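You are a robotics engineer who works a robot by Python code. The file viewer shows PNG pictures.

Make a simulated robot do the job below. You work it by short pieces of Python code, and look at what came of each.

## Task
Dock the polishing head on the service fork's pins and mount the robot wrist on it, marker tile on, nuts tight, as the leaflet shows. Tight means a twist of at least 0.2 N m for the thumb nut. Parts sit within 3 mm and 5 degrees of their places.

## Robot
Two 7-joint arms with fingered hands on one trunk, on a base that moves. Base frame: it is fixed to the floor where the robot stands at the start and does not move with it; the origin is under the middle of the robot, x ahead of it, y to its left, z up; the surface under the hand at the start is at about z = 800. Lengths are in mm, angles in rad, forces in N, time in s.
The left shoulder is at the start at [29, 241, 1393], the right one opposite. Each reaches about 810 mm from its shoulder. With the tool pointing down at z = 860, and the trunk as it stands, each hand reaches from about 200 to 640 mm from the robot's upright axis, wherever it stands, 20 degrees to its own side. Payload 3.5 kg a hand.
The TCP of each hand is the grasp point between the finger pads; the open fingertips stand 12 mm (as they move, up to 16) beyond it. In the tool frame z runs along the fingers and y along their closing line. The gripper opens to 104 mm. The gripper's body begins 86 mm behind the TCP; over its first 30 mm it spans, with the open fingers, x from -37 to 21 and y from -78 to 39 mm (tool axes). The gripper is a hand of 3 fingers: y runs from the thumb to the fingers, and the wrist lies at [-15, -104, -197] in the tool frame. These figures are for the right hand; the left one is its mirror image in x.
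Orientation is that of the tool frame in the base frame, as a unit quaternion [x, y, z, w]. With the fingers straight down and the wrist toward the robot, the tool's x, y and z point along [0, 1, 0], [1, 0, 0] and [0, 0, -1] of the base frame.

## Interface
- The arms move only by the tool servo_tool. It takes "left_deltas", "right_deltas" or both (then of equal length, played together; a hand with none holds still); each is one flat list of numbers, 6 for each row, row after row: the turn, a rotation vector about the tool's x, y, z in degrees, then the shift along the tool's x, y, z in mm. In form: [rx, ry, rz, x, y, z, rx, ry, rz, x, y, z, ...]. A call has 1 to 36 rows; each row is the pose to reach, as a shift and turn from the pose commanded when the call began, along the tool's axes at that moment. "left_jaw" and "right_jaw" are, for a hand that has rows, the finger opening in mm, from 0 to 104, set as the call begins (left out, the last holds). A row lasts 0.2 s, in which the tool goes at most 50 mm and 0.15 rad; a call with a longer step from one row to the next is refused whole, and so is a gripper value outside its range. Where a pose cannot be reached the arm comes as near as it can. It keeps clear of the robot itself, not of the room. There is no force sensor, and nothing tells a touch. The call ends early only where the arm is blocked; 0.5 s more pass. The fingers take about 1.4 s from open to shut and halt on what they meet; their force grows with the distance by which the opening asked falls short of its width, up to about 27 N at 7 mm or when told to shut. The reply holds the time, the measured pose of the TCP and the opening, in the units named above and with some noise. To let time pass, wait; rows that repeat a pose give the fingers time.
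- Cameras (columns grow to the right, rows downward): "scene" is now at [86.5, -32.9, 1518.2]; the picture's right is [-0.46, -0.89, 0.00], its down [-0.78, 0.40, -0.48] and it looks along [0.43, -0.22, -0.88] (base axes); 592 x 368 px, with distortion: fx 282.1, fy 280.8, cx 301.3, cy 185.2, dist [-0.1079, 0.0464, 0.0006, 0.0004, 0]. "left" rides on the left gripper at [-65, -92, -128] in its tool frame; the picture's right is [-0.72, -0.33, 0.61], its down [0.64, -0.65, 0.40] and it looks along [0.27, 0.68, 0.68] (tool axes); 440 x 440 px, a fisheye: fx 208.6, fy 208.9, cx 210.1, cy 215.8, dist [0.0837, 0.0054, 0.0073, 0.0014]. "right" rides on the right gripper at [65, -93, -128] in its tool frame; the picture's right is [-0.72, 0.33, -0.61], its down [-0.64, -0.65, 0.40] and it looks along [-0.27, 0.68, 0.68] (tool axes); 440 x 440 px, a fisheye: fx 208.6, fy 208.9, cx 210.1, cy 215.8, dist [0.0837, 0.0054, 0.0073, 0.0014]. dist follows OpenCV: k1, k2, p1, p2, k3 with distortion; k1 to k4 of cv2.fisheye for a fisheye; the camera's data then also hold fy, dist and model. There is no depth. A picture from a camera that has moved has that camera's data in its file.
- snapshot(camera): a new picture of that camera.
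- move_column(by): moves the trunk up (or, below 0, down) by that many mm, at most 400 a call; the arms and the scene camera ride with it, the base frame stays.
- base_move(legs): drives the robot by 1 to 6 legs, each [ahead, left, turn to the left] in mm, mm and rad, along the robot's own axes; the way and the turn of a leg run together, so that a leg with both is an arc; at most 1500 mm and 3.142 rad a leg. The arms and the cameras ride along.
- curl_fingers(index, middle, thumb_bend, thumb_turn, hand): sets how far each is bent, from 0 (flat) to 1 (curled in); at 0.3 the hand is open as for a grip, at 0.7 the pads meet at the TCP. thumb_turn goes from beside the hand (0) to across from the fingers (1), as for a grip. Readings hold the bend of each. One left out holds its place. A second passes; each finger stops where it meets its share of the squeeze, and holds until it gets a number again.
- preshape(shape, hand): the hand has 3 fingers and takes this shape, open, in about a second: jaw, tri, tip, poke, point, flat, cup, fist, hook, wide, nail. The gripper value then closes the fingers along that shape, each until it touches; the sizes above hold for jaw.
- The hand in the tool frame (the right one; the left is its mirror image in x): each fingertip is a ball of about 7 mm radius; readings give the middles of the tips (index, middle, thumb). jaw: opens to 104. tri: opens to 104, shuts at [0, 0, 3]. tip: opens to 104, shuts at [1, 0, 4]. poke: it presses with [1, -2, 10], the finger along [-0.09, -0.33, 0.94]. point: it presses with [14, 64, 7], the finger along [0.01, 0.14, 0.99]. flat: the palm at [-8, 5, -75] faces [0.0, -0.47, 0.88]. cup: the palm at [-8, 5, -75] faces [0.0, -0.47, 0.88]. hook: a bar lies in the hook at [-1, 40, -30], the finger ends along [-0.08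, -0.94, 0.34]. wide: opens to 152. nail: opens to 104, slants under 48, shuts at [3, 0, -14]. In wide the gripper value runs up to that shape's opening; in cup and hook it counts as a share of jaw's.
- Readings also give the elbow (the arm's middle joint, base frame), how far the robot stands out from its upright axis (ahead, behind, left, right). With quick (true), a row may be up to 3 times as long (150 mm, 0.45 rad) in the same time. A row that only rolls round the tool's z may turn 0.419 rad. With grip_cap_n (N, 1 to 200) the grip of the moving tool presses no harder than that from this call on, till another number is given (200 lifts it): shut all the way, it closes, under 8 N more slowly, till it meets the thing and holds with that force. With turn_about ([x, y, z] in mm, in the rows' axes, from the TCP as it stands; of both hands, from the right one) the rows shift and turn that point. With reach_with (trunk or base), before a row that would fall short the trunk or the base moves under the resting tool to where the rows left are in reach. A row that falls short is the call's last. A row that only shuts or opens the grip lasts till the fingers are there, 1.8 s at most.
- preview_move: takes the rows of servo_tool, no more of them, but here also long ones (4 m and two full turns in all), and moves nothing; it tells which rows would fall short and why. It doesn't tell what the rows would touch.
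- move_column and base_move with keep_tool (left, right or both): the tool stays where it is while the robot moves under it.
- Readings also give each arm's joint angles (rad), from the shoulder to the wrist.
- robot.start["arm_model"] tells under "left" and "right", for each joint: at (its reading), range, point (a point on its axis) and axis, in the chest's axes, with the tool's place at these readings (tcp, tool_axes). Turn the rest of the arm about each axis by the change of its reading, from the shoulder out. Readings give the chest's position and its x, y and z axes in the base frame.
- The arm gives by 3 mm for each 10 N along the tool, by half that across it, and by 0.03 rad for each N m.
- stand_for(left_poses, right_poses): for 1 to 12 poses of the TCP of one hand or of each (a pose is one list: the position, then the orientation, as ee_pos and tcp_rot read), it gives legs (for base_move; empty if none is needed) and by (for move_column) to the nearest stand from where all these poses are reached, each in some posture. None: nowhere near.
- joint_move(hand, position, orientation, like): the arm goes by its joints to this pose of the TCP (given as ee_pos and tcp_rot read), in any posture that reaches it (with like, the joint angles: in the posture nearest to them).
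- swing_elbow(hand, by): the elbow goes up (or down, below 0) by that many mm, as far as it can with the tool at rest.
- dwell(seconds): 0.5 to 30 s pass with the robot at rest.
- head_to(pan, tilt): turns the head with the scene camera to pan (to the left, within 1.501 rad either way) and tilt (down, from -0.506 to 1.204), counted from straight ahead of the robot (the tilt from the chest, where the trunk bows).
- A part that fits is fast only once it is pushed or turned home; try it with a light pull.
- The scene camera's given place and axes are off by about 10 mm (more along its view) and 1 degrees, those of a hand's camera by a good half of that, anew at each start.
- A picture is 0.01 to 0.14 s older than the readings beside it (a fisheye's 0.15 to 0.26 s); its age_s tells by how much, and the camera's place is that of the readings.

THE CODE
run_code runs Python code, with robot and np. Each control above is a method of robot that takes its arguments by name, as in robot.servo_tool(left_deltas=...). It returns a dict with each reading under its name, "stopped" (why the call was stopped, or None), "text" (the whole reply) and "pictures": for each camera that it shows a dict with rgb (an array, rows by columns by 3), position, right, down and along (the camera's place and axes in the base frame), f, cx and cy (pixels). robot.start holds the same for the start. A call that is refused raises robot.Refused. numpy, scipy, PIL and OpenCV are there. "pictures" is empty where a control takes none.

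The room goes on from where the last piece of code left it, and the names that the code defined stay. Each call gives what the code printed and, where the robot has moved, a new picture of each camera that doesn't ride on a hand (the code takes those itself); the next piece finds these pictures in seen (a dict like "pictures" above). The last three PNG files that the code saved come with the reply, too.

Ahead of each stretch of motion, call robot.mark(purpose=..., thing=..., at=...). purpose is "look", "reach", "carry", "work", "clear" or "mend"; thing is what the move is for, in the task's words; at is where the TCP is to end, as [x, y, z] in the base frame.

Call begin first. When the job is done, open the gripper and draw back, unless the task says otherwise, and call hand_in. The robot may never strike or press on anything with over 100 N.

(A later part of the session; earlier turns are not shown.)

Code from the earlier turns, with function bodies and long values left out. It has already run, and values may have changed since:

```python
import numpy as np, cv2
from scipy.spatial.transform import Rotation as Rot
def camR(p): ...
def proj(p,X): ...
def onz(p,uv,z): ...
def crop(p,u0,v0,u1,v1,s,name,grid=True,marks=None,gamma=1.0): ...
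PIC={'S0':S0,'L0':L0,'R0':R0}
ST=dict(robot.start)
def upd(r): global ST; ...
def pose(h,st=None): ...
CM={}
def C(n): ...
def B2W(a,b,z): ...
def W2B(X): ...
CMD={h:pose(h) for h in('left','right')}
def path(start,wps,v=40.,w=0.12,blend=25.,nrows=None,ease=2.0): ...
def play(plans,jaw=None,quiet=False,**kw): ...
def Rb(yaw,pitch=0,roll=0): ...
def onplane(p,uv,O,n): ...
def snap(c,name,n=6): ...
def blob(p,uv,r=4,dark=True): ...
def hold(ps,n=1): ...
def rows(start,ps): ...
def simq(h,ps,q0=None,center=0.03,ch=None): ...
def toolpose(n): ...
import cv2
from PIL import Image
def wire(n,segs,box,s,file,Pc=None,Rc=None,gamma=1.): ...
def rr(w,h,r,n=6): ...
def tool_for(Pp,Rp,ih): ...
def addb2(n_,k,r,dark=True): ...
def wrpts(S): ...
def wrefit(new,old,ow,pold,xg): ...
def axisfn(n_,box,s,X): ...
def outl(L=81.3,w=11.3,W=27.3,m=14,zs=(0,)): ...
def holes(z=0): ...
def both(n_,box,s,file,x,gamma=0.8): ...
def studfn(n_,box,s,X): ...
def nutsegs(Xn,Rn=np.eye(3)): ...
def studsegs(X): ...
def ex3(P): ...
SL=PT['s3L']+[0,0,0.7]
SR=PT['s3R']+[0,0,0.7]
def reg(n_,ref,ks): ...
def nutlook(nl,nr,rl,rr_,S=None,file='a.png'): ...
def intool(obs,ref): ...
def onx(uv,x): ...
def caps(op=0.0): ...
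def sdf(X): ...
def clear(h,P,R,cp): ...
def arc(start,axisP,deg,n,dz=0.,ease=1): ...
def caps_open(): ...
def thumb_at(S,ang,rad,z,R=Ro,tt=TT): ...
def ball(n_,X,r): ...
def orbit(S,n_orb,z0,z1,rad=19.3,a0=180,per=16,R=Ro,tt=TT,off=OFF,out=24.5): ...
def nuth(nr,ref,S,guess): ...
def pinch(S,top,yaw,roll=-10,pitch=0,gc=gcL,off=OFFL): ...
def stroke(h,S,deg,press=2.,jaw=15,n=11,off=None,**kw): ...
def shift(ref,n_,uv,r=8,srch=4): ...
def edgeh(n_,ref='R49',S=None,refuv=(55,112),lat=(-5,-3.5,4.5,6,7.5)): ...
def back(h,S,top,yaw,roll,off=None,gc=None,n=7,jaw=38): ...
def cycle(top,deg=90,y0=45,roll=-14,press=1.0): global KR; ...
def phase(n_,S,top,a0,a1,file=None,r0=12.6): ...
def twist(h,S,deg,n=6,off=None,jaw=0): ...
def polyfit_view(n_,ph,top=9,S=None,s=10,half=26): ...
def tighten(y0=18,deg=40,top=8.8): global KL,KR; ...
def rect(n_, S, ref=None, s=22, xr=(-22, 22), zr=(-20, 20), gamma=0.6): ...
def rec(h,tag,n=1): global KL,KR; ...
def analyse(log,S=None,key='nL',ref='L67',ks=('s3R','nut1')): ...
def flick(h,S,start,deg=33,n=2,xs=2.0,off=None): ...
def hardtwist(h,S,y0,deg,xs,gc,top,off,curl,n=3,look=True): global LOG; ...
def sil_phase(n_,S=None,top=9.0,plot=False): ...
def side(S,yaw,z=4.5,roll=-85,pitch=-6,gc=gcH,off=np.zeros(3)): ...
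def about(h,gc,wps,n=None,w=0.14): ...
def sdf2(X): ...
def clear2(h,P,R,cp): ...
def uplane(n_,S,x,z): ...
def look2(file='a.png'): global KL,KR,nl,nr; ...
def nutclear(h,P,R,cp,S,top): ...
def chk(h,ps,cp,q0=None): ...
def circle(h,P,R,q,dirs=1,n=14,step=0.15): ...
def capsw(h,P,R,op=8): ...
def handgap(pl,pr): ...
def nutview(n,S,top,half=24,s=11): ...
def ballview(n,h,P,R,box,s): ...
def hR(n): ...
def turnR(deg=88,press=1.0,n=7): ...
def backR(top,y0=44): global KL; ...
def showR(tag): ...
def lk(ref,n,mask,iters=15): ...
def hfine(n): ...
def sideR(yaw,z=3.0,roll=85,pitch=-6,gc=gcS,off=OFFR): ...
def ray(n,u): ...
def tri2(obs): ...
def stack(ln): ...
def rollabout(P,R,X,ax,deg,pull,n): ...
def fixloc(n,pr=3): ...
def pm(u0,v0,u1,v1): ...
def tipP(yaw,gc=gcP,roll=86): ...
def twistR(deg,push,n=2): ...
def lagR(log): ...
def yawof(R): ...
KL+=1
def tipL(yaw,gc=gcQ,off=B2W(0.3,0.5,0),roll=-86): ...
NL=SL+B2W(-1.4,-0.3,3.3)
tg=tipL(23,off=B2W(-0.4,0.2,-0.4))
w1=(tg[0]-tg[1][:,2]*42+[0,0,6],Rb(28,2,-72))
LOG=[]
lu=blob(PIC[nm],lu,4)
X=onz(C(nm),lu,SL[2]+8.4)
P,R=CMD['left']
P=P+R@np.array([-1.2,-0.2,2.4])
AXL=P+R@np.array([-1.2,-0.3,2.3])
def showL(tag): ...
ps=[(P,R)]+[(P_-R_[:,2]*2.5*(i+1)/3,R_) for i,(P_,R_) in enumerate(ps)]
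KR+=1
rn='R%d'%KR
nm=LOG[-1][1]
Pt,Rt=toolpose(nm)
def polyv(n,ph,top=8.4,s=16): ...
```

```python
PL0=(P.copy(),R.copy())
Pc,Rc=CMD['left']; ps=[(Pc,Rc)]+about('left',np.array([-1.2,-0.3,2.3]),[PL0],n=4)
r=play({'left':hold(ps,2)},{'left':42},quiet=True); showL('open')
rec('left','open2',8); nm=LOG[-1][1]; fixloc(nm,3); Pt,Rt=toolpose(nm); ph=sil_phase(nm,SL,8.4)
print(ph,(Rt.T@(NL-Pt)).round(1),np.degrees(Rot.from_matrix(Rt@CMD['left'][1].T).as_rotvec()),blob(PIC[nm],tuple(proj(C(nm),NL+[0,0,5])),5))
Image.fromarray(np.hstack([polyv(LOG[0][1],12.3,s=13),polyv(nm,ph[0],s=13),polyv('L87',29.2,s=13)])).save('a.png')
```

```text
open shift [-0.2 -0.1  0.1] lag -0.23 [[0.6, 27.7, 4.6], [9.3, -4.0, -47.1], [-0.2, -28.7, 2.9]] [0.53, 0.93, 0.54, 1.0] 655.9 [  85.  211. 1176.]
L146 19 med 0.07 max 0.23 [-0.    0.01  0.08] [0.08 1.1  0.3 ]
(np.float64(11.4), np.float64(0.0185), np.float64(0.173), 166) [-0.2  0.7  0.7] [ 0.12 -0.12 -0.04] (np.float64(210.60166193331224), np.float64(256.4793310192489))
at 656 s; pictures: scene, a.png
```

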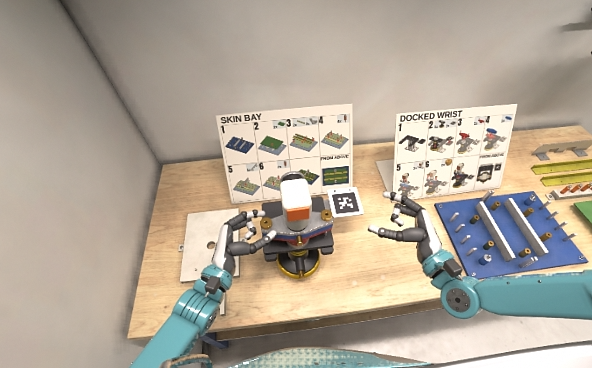

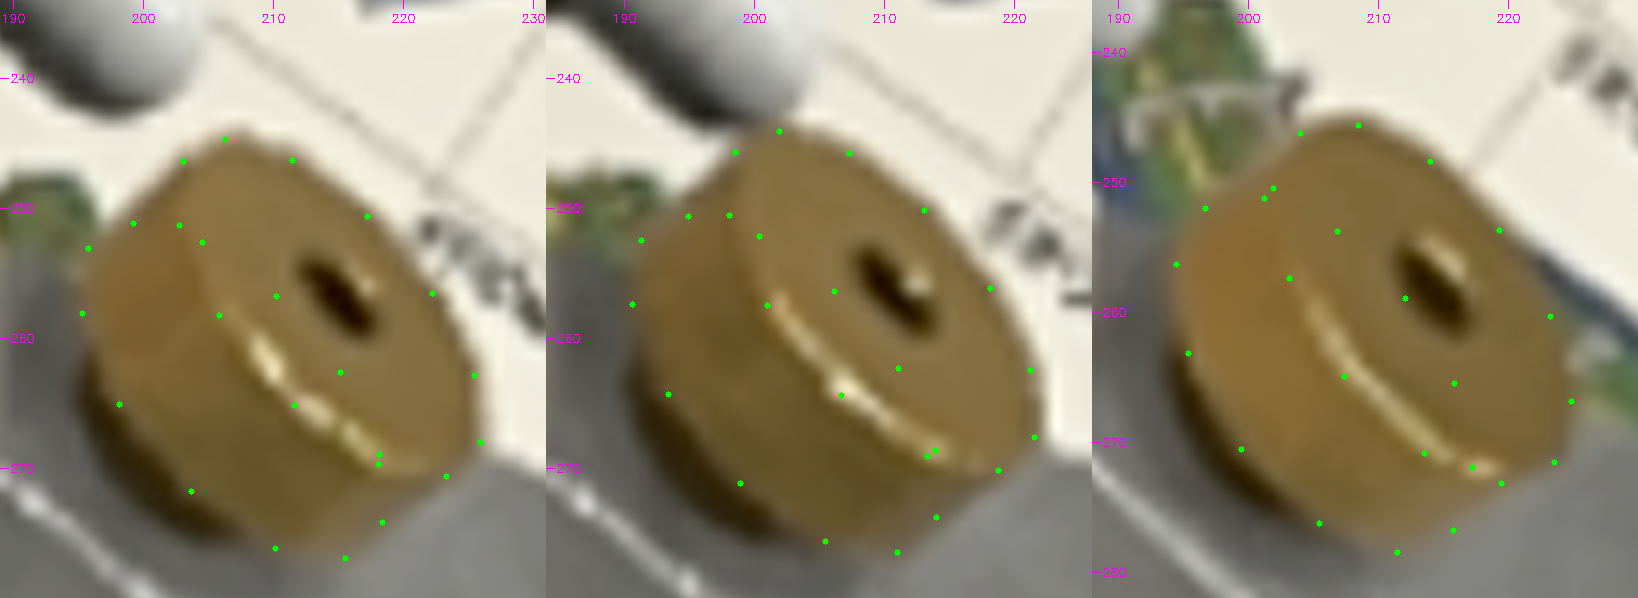

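```python
P,R=CMD['left']; AXL=P+R@np.array([-0.5,0.3,1.2])
ps=arc(CMD['left'],AXL,-24,3,ease=0.5); ps=[(P,R)]+[(P_-R_[:,2]*4.5*(i+1)/3,R_) for i,(P_,R_) in enumerate(ps)]
r=play({'left':ps},{'left':7},quiet=True,quick=True); rec('left','-24',3); showL('twist')
p=PIC[LOG[-1][1]]; print('snapshot lag %.2f'%(yawof(camR(p)@CM['left'][1].T)-yawof(CMD['left'][1])))
KR+=1; rn='R%d'%KR; snap('right',rn,3)
Image.fromarray(np.hstack([crop(PIC[l[1]],175,220,250,305,7,None,gamma=0.7) for l in LOG[-2:]]+[crop(PIC[rn],55,335,130,420,7,None,gamma=0.7)])).save('a.png')
```

```text
twist shift [-0.1  1.1  3.3] lag 0.04 [[-0.2, 17.2, 3.7], [8.6, -3.3, -56.1], [-0.5, -19.4, 2.7]] [0.62, 1.0, 0.61, 1.0] 657.9 [ 190.  284. 1214.]
snapshot lag 0.04
at 658 s; pictures: scene, a.png
```

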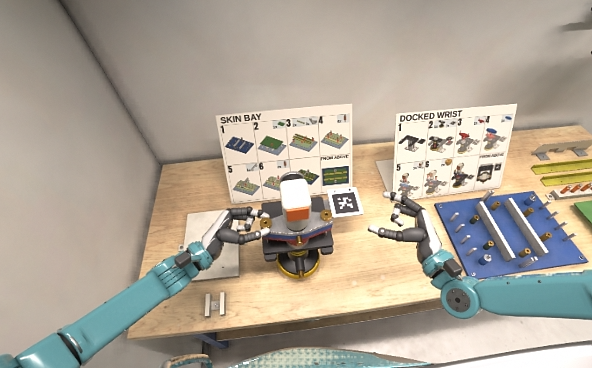

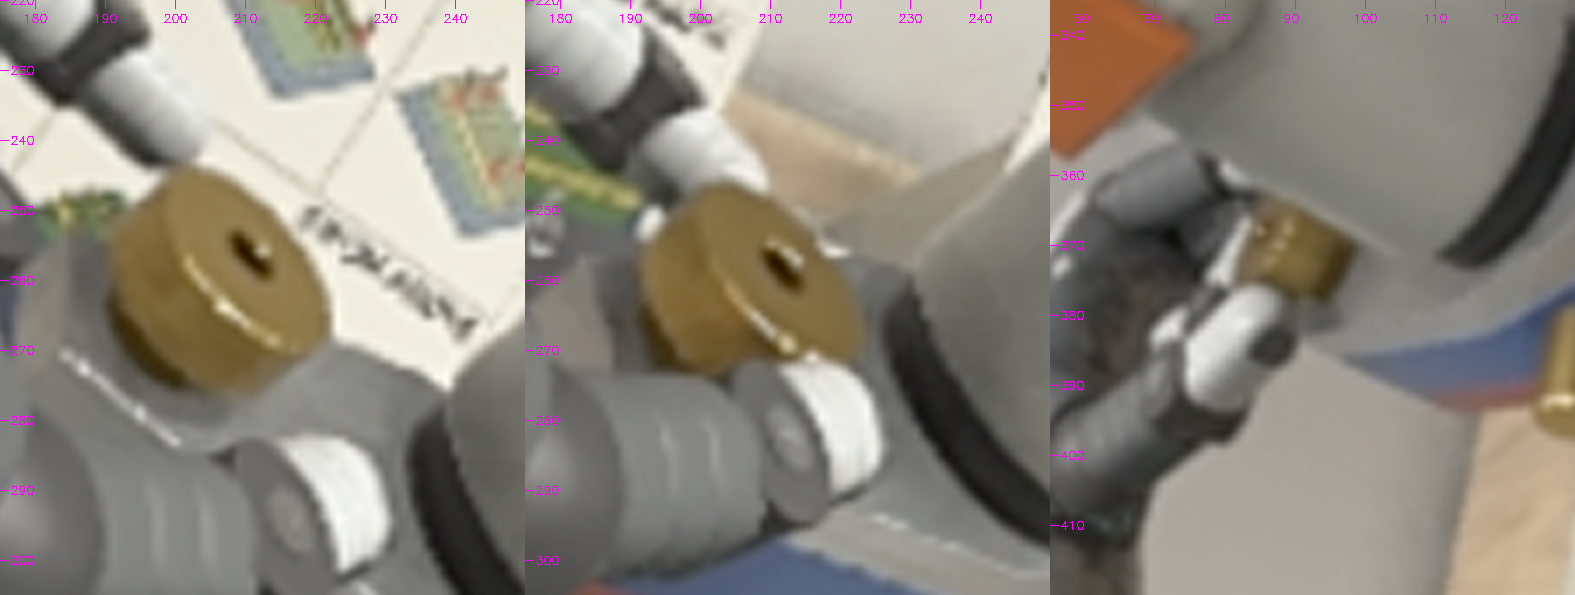

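```python
Pc,Rc=CMD['left']; Rn=Rb(31,0,-86); g_=np.array([-0.5,0.3,1.9]); tg=(AXL-Rn@g_,Rn)
ps=[(Pc+Rc[:,2]*2,Rc)]; sv=CMD['left']; CMD['left']=ps[0]; ps+=about('left',g_,[tg],n=5); CMD['left']=sv
cq=caps(8)[caps(8)[:,4]!=1]; print([clear2('left',*p,cq)[0] for p in ps],[round(clear('left',*p,cq)[0]) for p in ps],simq('left',ps,center=0)[-1].round(2))
r=play({'left':hold(ps,1)},{'left':41},quiet=True); showL('open')
rec('left','open3',8); nm=LOG[-1][1]; fixloc(nm,3); Pt,Rt=toolpose(nm); ph=sil_phase(nm,SL,8.4)
print(ph,(Rt.T@(NL-Pt)).round(1),blob(PIC[nm],tuple(proj(C(nm),NL+[0,0,5])),5))
Image.fromarray(np.hstack([polyv('L146',11.4,s=13),polyv(nm,ph[0],s=13)])).save('a.png')
```

```text
[np.float64(11.4), np.float64(11.0), np.float64(9.7), np.float64(7.9), np.float64(6.3), np.float64(5.7)] [35, 37, 34, 29, 24, 22] [  -0.19    0.05   -0.38    1.44   -0.01    0.28    1.51    0.     59.68  170.67 1173.93]
Traceback (most recent call last):
  File "code244", line 4, in <module>
    r=play({'left':hold(ps,1)},{'left':41},quiet=True); showL('open')
  File "code10", line 39, in play
    r=upd(robot.servo_tool(**a,**kw))
          ~~~~~~~~~~~~~~~~^^^^^^^^^^
Refused: row 4 steps farther than a row can; nothing moved
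at 658 s; pictures: scene
```

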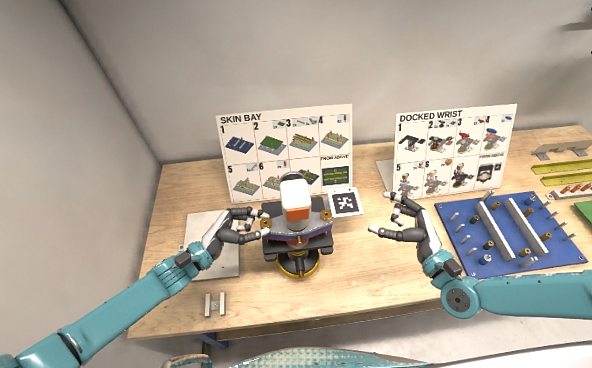

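```python
ps=[(Pc+Rc[:,2]*2,Rc)]; sv=CMD['left']; CMD['left']=ps[0]; ps+=about('left',g_,[tg],n=6); CMD['left']=sv
r=play({'left':hold(ps,1)},{'left':41},quiet=True); showL('open')
rec('left','open3',8); nm=LOG[-1][1]; fixloc(nm,3); Pt,Rt=toolpose(nm); ph=sil_phase(nm,SL,8.4)
print(ph,(Rt.T@(NL-Pt)).round(1),blob(PIC[nm],tuple(proj(C(nm),NL+[0,0,5])),5))
Image.fromarray(np.hstack([polyv('L146',11.4,s=13),polyv(nm,ph[0],s=13)])).save('a.png')
```

```text
open shift [-0.3 -0.3 -0. ] lag 0.05 [[-0.2, 28.3, 3.7], [7.1, -3.3, -46.9], [0.0, -29.3, 1.9]] [0.53, 0.93, 0.54, 1.0] 659.7 [  59.  172. 1175.]
L148 10 med 0.08 max 0.26 [ 0.18 -0.03 -0.42] [-1.35 -0.73  0.52]
(np.float64(13.6), np.float64(0.0103), np.float64(0.195), 173) [ 0.8  3.2 -0.7] (np.float64(210.47303822937627), np.float64(256.9102615694165))
at 660 s; pictures: scene, a.png
```

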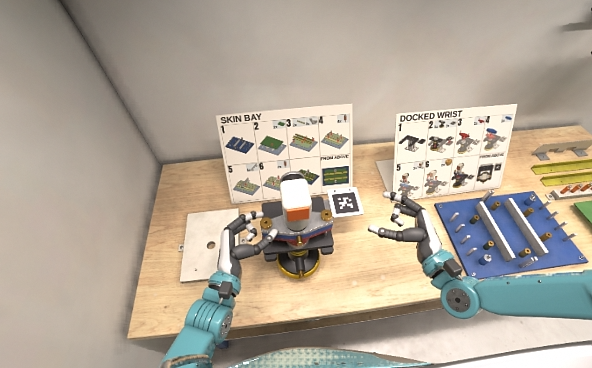

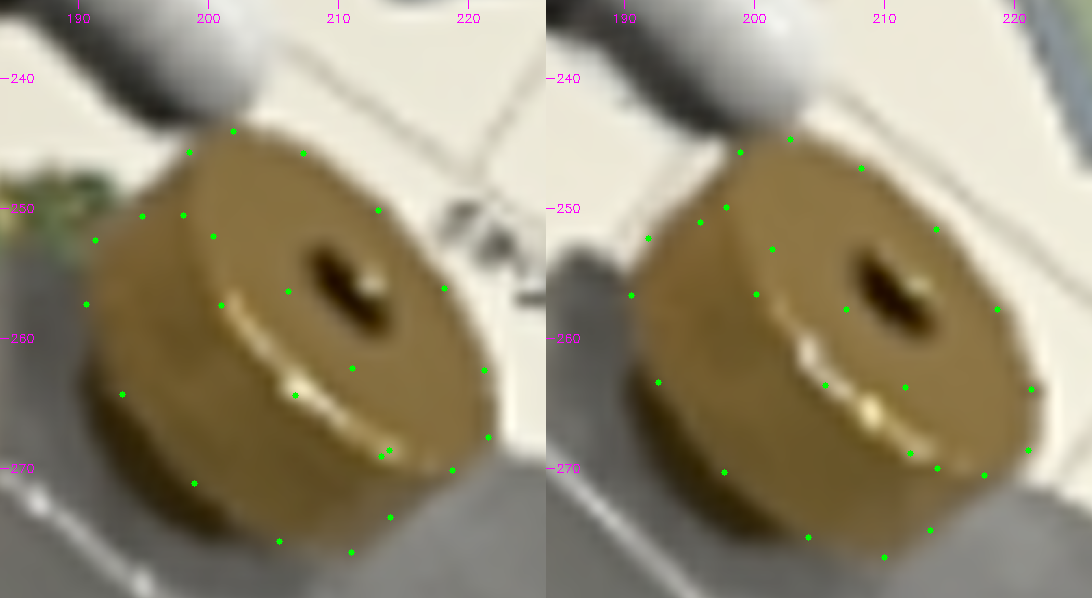

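```python
P,R=CMD['left']
ps=arc(CMD['left'],AXL,-18,2,ease=0.4); ps=[(P,R)]+[(P_-R_[:,2]*4.0*(i+1)/2,R_) for i,(P_,R_) in enumerate(ps)]
r=play({'left':ps},{'left':7},quiet=True,quick=True); rec('left','-18',3); showL('twist')
p=PIC[LOG[-1][1]]; print('snapshot lag %.2f'%(yawof(camR(p)@CM['left'][1].T)-yawof(CMD['left'][1])))
KR+=1; rn='R%d'%KR; snap('right',rn,3)
Image.fromarray(np.hstack([crop(PIC[l[1]],175,220,250,305,7,None,gamma=0.7) for l in LOG[-2:]]+[crop(PIC[rn],55,335,130,420,7,None,gamma=0.7)])).save('a.png')
```

```text
twist shift [-0.5  1.5  0.8] lag 0.27 [[0.4, 17.7, 4.4], [7.9, -2.8, -56.3], [-0.2, -19.2, 2.9]] [0.62, 0.99, 0.61, 1.0] 661.5 [ 129.  259. 1186.]
snapshot lag 0.32
at 662 s; pictures: scene, a.png
```

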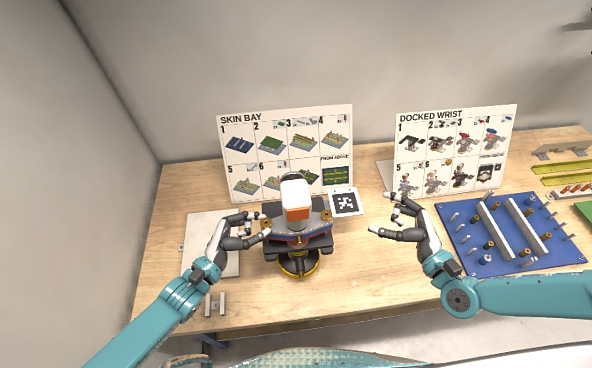

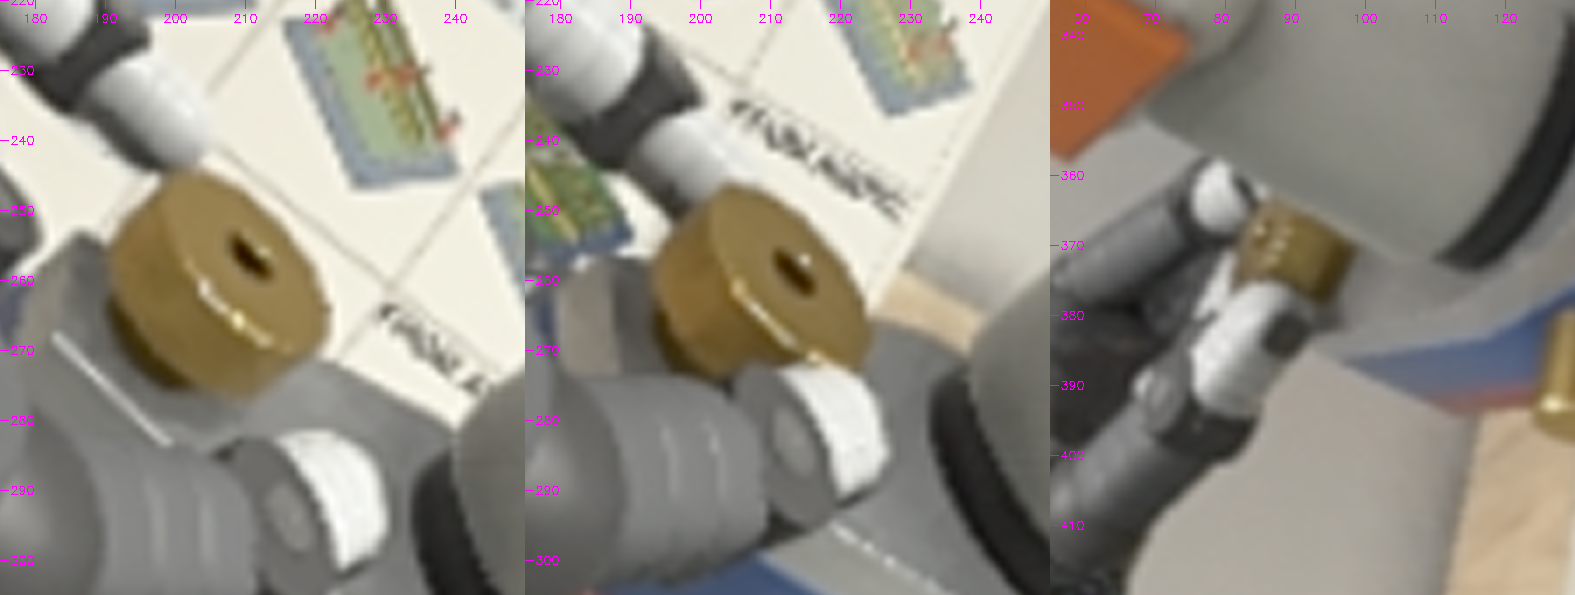

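```python
Pc,Rc=CMD['left']; Rn=Rb(33,0,-86); g_=np.array([-0.5,0.3,2.2]); tg=(AXL-Rn@g_,Rn)
ps=[(Pc+Rc[:,2]*2,Rc)]; sv=CMD['left']; CMD['left']=ps[0]; ps+=about('left',g_,[tg],n=4); CMD['left']=sv
r=play({'left':ps},{'left':40},quiet=True,grip_cap_n=200); showL('open')
P,R=CMD['left']
ps=arc(CMD['left'],AXL,-20,3,ease=0.5); ps=[(P,R)]+[(P_-R_[:,2]*3.5*(i+1)/3,R_) for i,(P_,R_) in enumerate(ps)]
r=play({'left':ps},{'left':7},quiet=True,quick=True); rec('left','-20',3); showL('twist')
p=PIC[LOG[-1][1]]; print('snapshot lag %.2f'%(yawof(camR(p)@CM['left'][1].T)-yawof(CMD['left'][1])))
KR+=1; rn='R%d'%KR; snap('right',rn,3)
Image.fromarray(np.hstack([crop(PIC[l[1]],175,220,250,305,7,None,gamma=0.7) for l in LOG[-2:]]+[crop(PIC[rn],55,335,130,420,7,None,gamma=0.7)])).save('a.png')
```

```text
open shift [ 0.9 -0.9  1.7] lag -0.15 [[-0.6, 26.7, 4.1], [9.8, -3.6, -47.5], [-0.7, -28.0, 3.0]] [0.54, 0.93, 0.54, 1.0] 663.0 [  50.  157. 1172.]
twist shift [1.4 2.  2.7] lag 0.69 [[-0.7, 16.4, 2.0], [9.0, -3.9, -55.7], [-1.5, -18.9, 2.7]] [0.64, 0.99, 0.61, 1.0] 664.8 [ 125.  252. 1186.]
snapshot lag 0.66
at 665 s; pictures: scene, a.png
```

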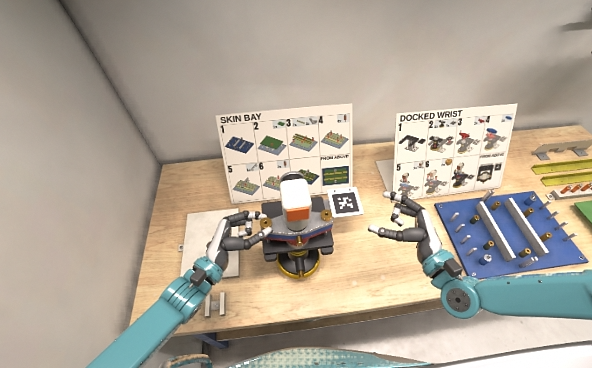

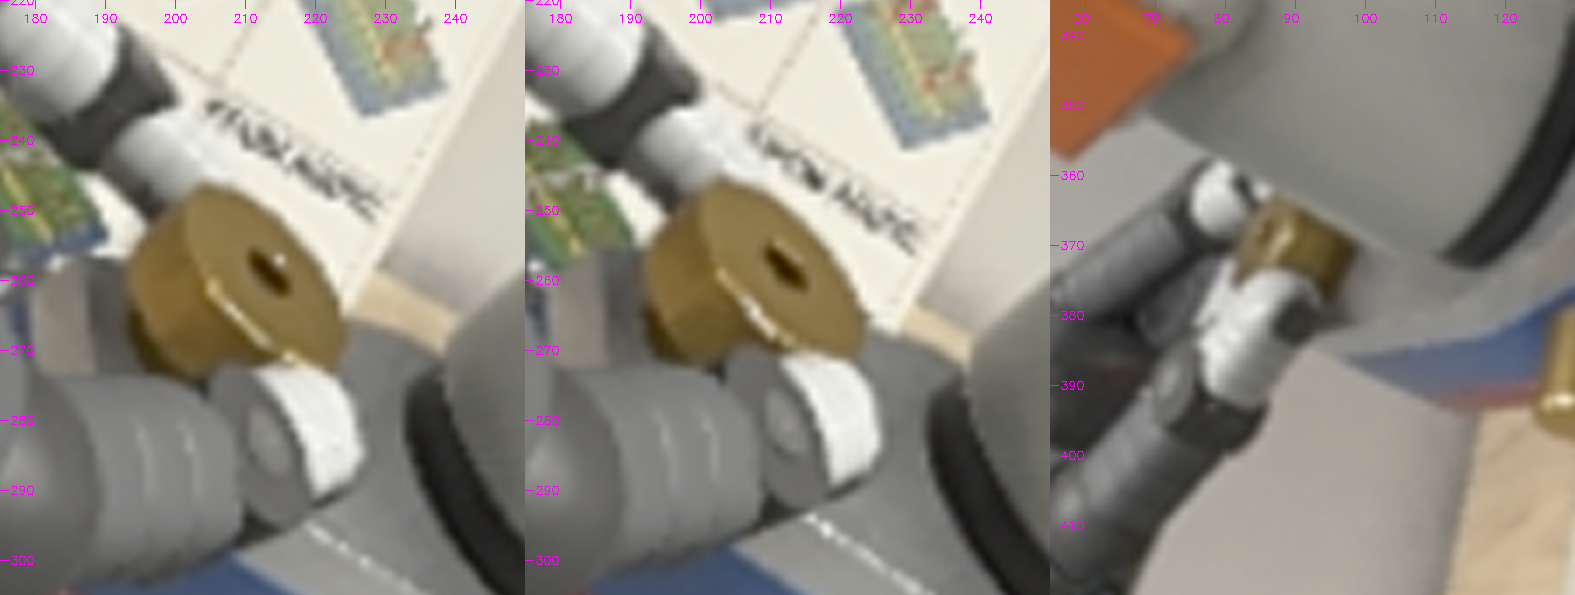

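```python
Pc,Rc=CMD['left']
end=(B2W(425,22,1085),Rb(38,5,-70))
ps0=[(Pc+Rc[:,2]*2,Rc),(Pc+Rc[:,2]*2,Rc)]
ps=ps0+path(ps0[-1],[(Pc-Rc[:,2]*30+[0,0,6],Rb(22,0,-82)),end],v=24,w=0.11,blend=15)
o=simq('left',ps,center=0); print(len(ps),o[:,9].round(),o[-1].round(2))
cq=caps(16)[caps(16)[:,4]!=1]; print([clear2('left',*p,cq)[0] for p in ps],[round(clear('left',*p,cq)[0]) for p in ps])
pv=robot.preview_move(left_deltas=rows(CMD['left'],ps))['text']; print(pv[:120])
assert 'every row is in reach' in pv and o[:,9].max()<303
robot.mark(purpose='clear',thing='thumb nut',at=[float(x) for x in end[0]])
r=play({'left':hold(ps,1)},{'left':80}); showL('clear')
KL+=1; ln='L%d'%KL; snap('left',ln,8); KR+=1; rn='R%d'%KR; snap('right',rn,8); snap('scene','S30',8)
Image.fromarray(np.hstack([crop(PIC[ln],150,90,400,340,3.2,None,gamma=0.7),crop(PIC[rn],20,240,270,440,4,None,gamma=0.7)])).save('a.png')
crop(PIC['S30'],170,90,530,320,4,'b.png',gamma=1.0)
```

```text
9 [258. 258. 259. 257. 246. 226. 198. 175. 167.] [  -0.55    0.02   -0.22    1.95   -0.21   -0.05    1.4     0.    -40.56  167.02 1203.33]
[np.float64(15.5), np.float64(15.5), np.float64(17.5), np.float64(20.7), np.float64(35.9), np.float64(49.2), np.float64(61.9), np.float64(71.3), np.float64(74.4)] [35, 35, 39, 51, 65, 74, 84, 92, 95]
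every row is in reach
left fingertips at the last pose, as now bent (base frame): [[438.0, -50.0, 1086.0], [392.0, -7.0,
left t 667.2 P [ 421.5  -53.7 1085.6] bench [ 424.31   22.53 1085.6 ] err [-0.58  0.65  0.6 ] rot err [0.19 0.09 0.22] w 80.0 q [-0.55  0.02 -0.22  1.95 -0.21 -0.06  1.39] chest [  59.9  -86.  1473.9] stopped None
clear shift [-0.3 -0.2 -1. ] lag 0.22 [[-0.5, 47.4, 4.2], [9.1, -4.0, -47.3], [0.2, -48.0, 2.8]] [0.39, 0.93, 0.39, 0.99] 667.2 [ -42.  164. 1201.]
at 667 s; pictures: scene, a.png, b.png
```

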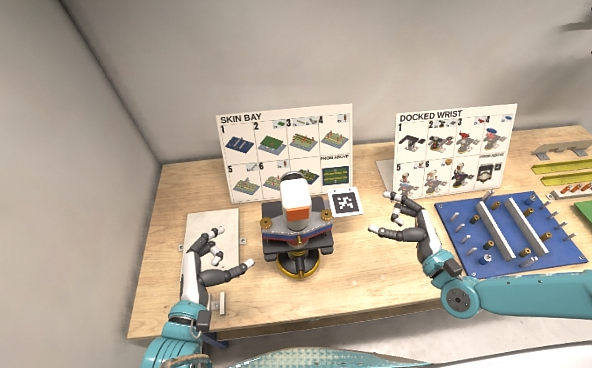

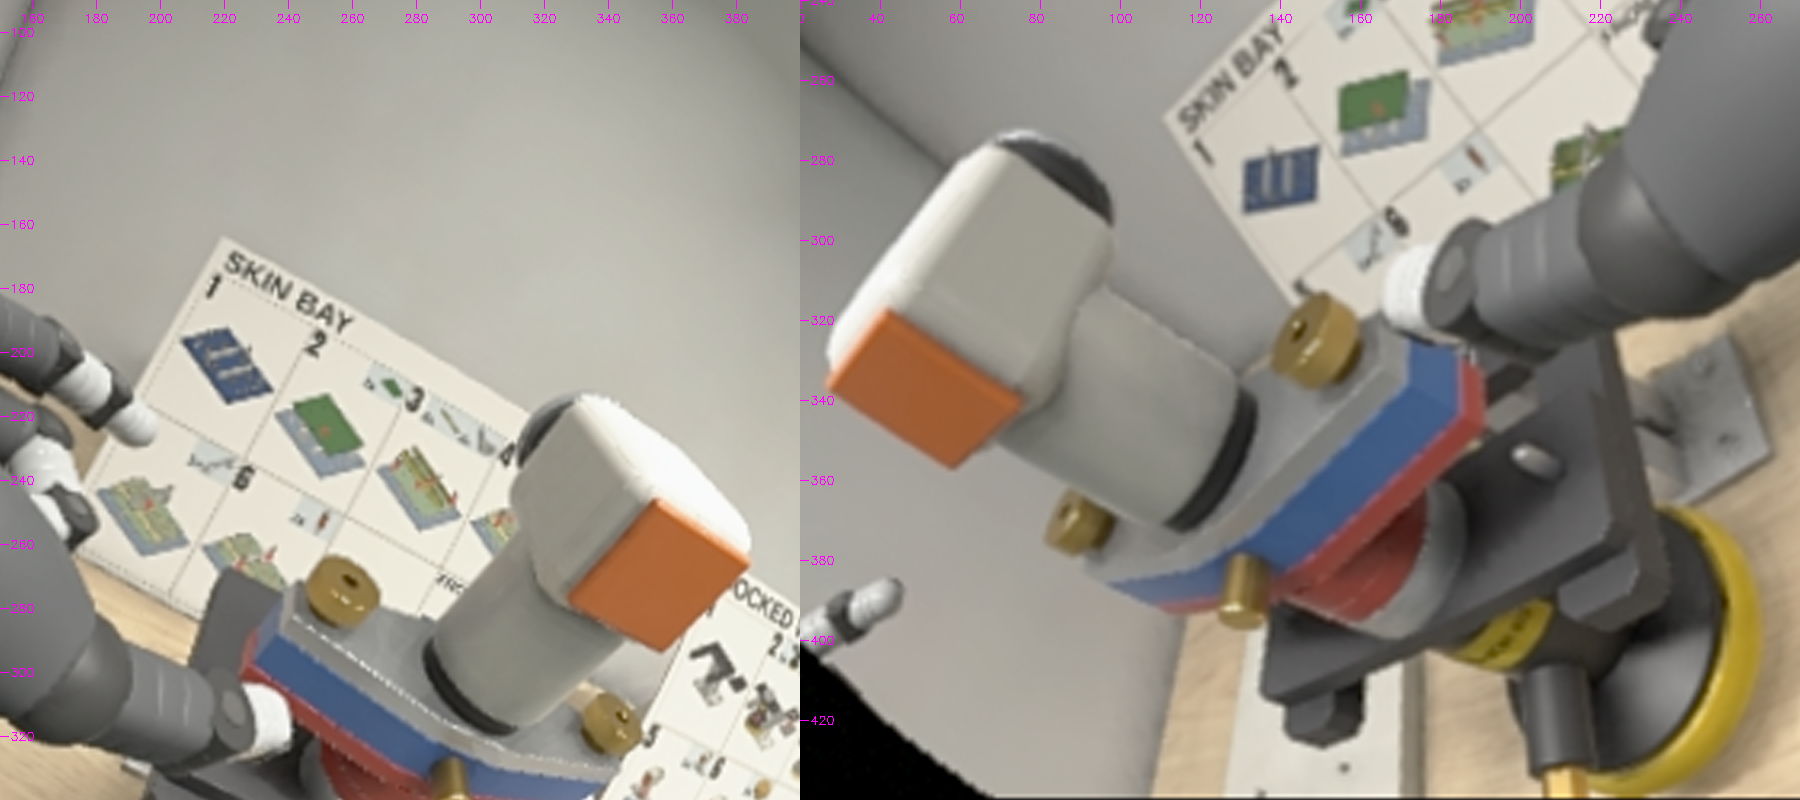

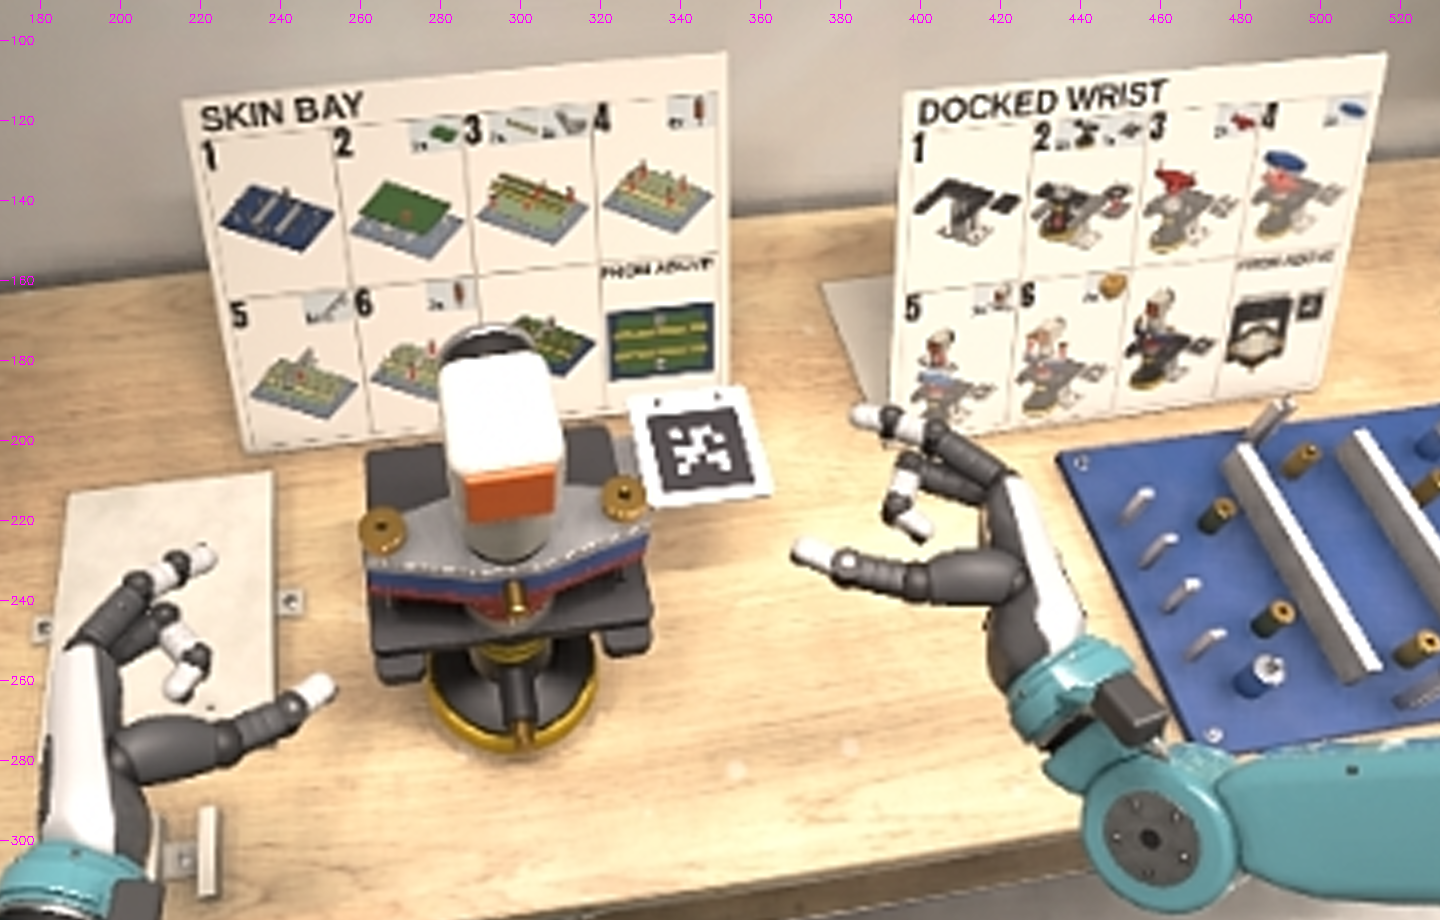

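```python
fixloc(ln,3); fixloc(rn,3)
print('right nut: shift since its tightening (px)',lk('R122',rn,pm(134,308,166,342)).round(2),'phase',sil_phase('R122',SR,8.4)[:2],sil_phase(rn,SR,8.4)[:2])
def mask_c(n,seed,fn,box):
    im=PIC[n]['rgb'].astype(float); m=fn(im); u0,v0,u1,v1=box; mm=np.zeros_like(m); mm[v0:v1,u0:u1]=m[v0:v1,u0:u1]; ys,xs=np.nonzero(mm); return np.c_[xs,ys]
org=lambda im:(im[...,0]-im[...,2]>0.42*im[...,0])&(im[...,0]-im[...,1]>0.36*im[...,0])&(im[...,0]>50)
for n,box in((ln,(320,240,390,300)),(rn,(20,310,85,362)),('L142',(235,35,310,112))):
    uv=mask_c(n,None,org,box); c=C(n); X=np.array([W2B(onplane(c,q,B2W(452.5,-110.8,1128),B2W(1,0,0))) for q in uv[::2]])
    print(n,'orange face b %.1f..%.1f mid %.1f  z %.1f..%.1f'%(np.percentile(X[:,1],1),np.percentile(X[:,1],99),(np.percentile(X[:,1],1)+np.percentile(X[:,1],99))/2,np.percentile(X[:,2],1),np.percentile(X[:,2],99)))
for nme,S,ul,ur in(('left nut',SL,(259.5,271),(86.5,368.5)),('right nut',SR,(343.5,313.5),(144,322.5))):
    X,e=tri2([(ln,blob(PIC[ln],ul,3)),(rn,blob(PIC[rn],ur,3))]); print(nme,W2B(X-S).round(1),e)
def outline(z): 
    p=np.array([(11.5,81.5),(27.5,14),(27.5,-14),(11.5,-81.5),(-11.5,-81.5),(-27.5,-14),(-27.5,14),(-11.5,81.5),(11.5,81.5)]); return np.array([B2W(487.6+a,-110.8+b,z) for a,b in p])
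sg=[outline(z) for z in(1043.7,1035.7,1013.5,1005.5)]
a=wire(ln,sg,(215,255,365,365),5.5,None,np.zeros(3),np.eye(3),gamma=0.7); b=wire(rn,sg,(70,300,220,410),5.5,None,np.zeros(3),np.eye(3),gamma=0.7)
Image.fromarray(np.hstack([a,b])).save('a.png')
```

```text
L151 30 med 0.07 max 0.30 [ 0.14 -0.24  0.23] [ 0.95 -0.16 -0.16]
R127 27 med 0.06 max 0.18 [ 0.01 -0.06  0.14] [0.76 0.01 0.19]
right nut: shift since its tightening (px) [ 0.16 -0.08] phase (np.float64(27.1), np.float64(0.0054)) (np.float64(28.0), np.float64(0.0065))
L151 orange face b -130.2..-88.4 mid -109.3  z 1112.1..1150.7
R127 orange face b -140.9..-93.4 mid -117.1  z 1110.2..1149.1
L142 orange face b -131.0..-89.7 mid -110.3  z 1111.0..1150.0
left nut [-2.  -0.7  8.2] [np.float64(0.94), np.float64(0.94)]
right nut [ 0.5 -0.2  8. ] [np.float64(0.73), np.float64(0.73)]
at 667 s; pictures: a.png
```

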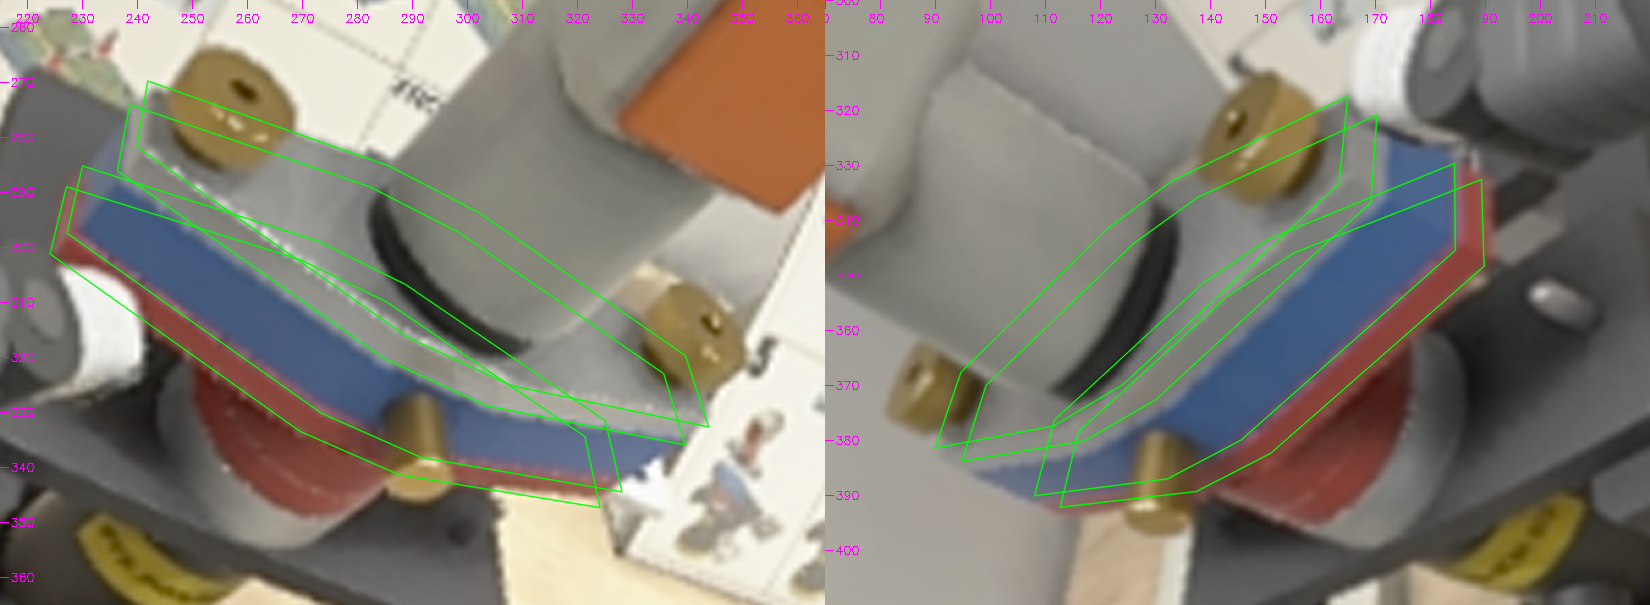

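Request:
hand_in()

```text
Handed in.
```

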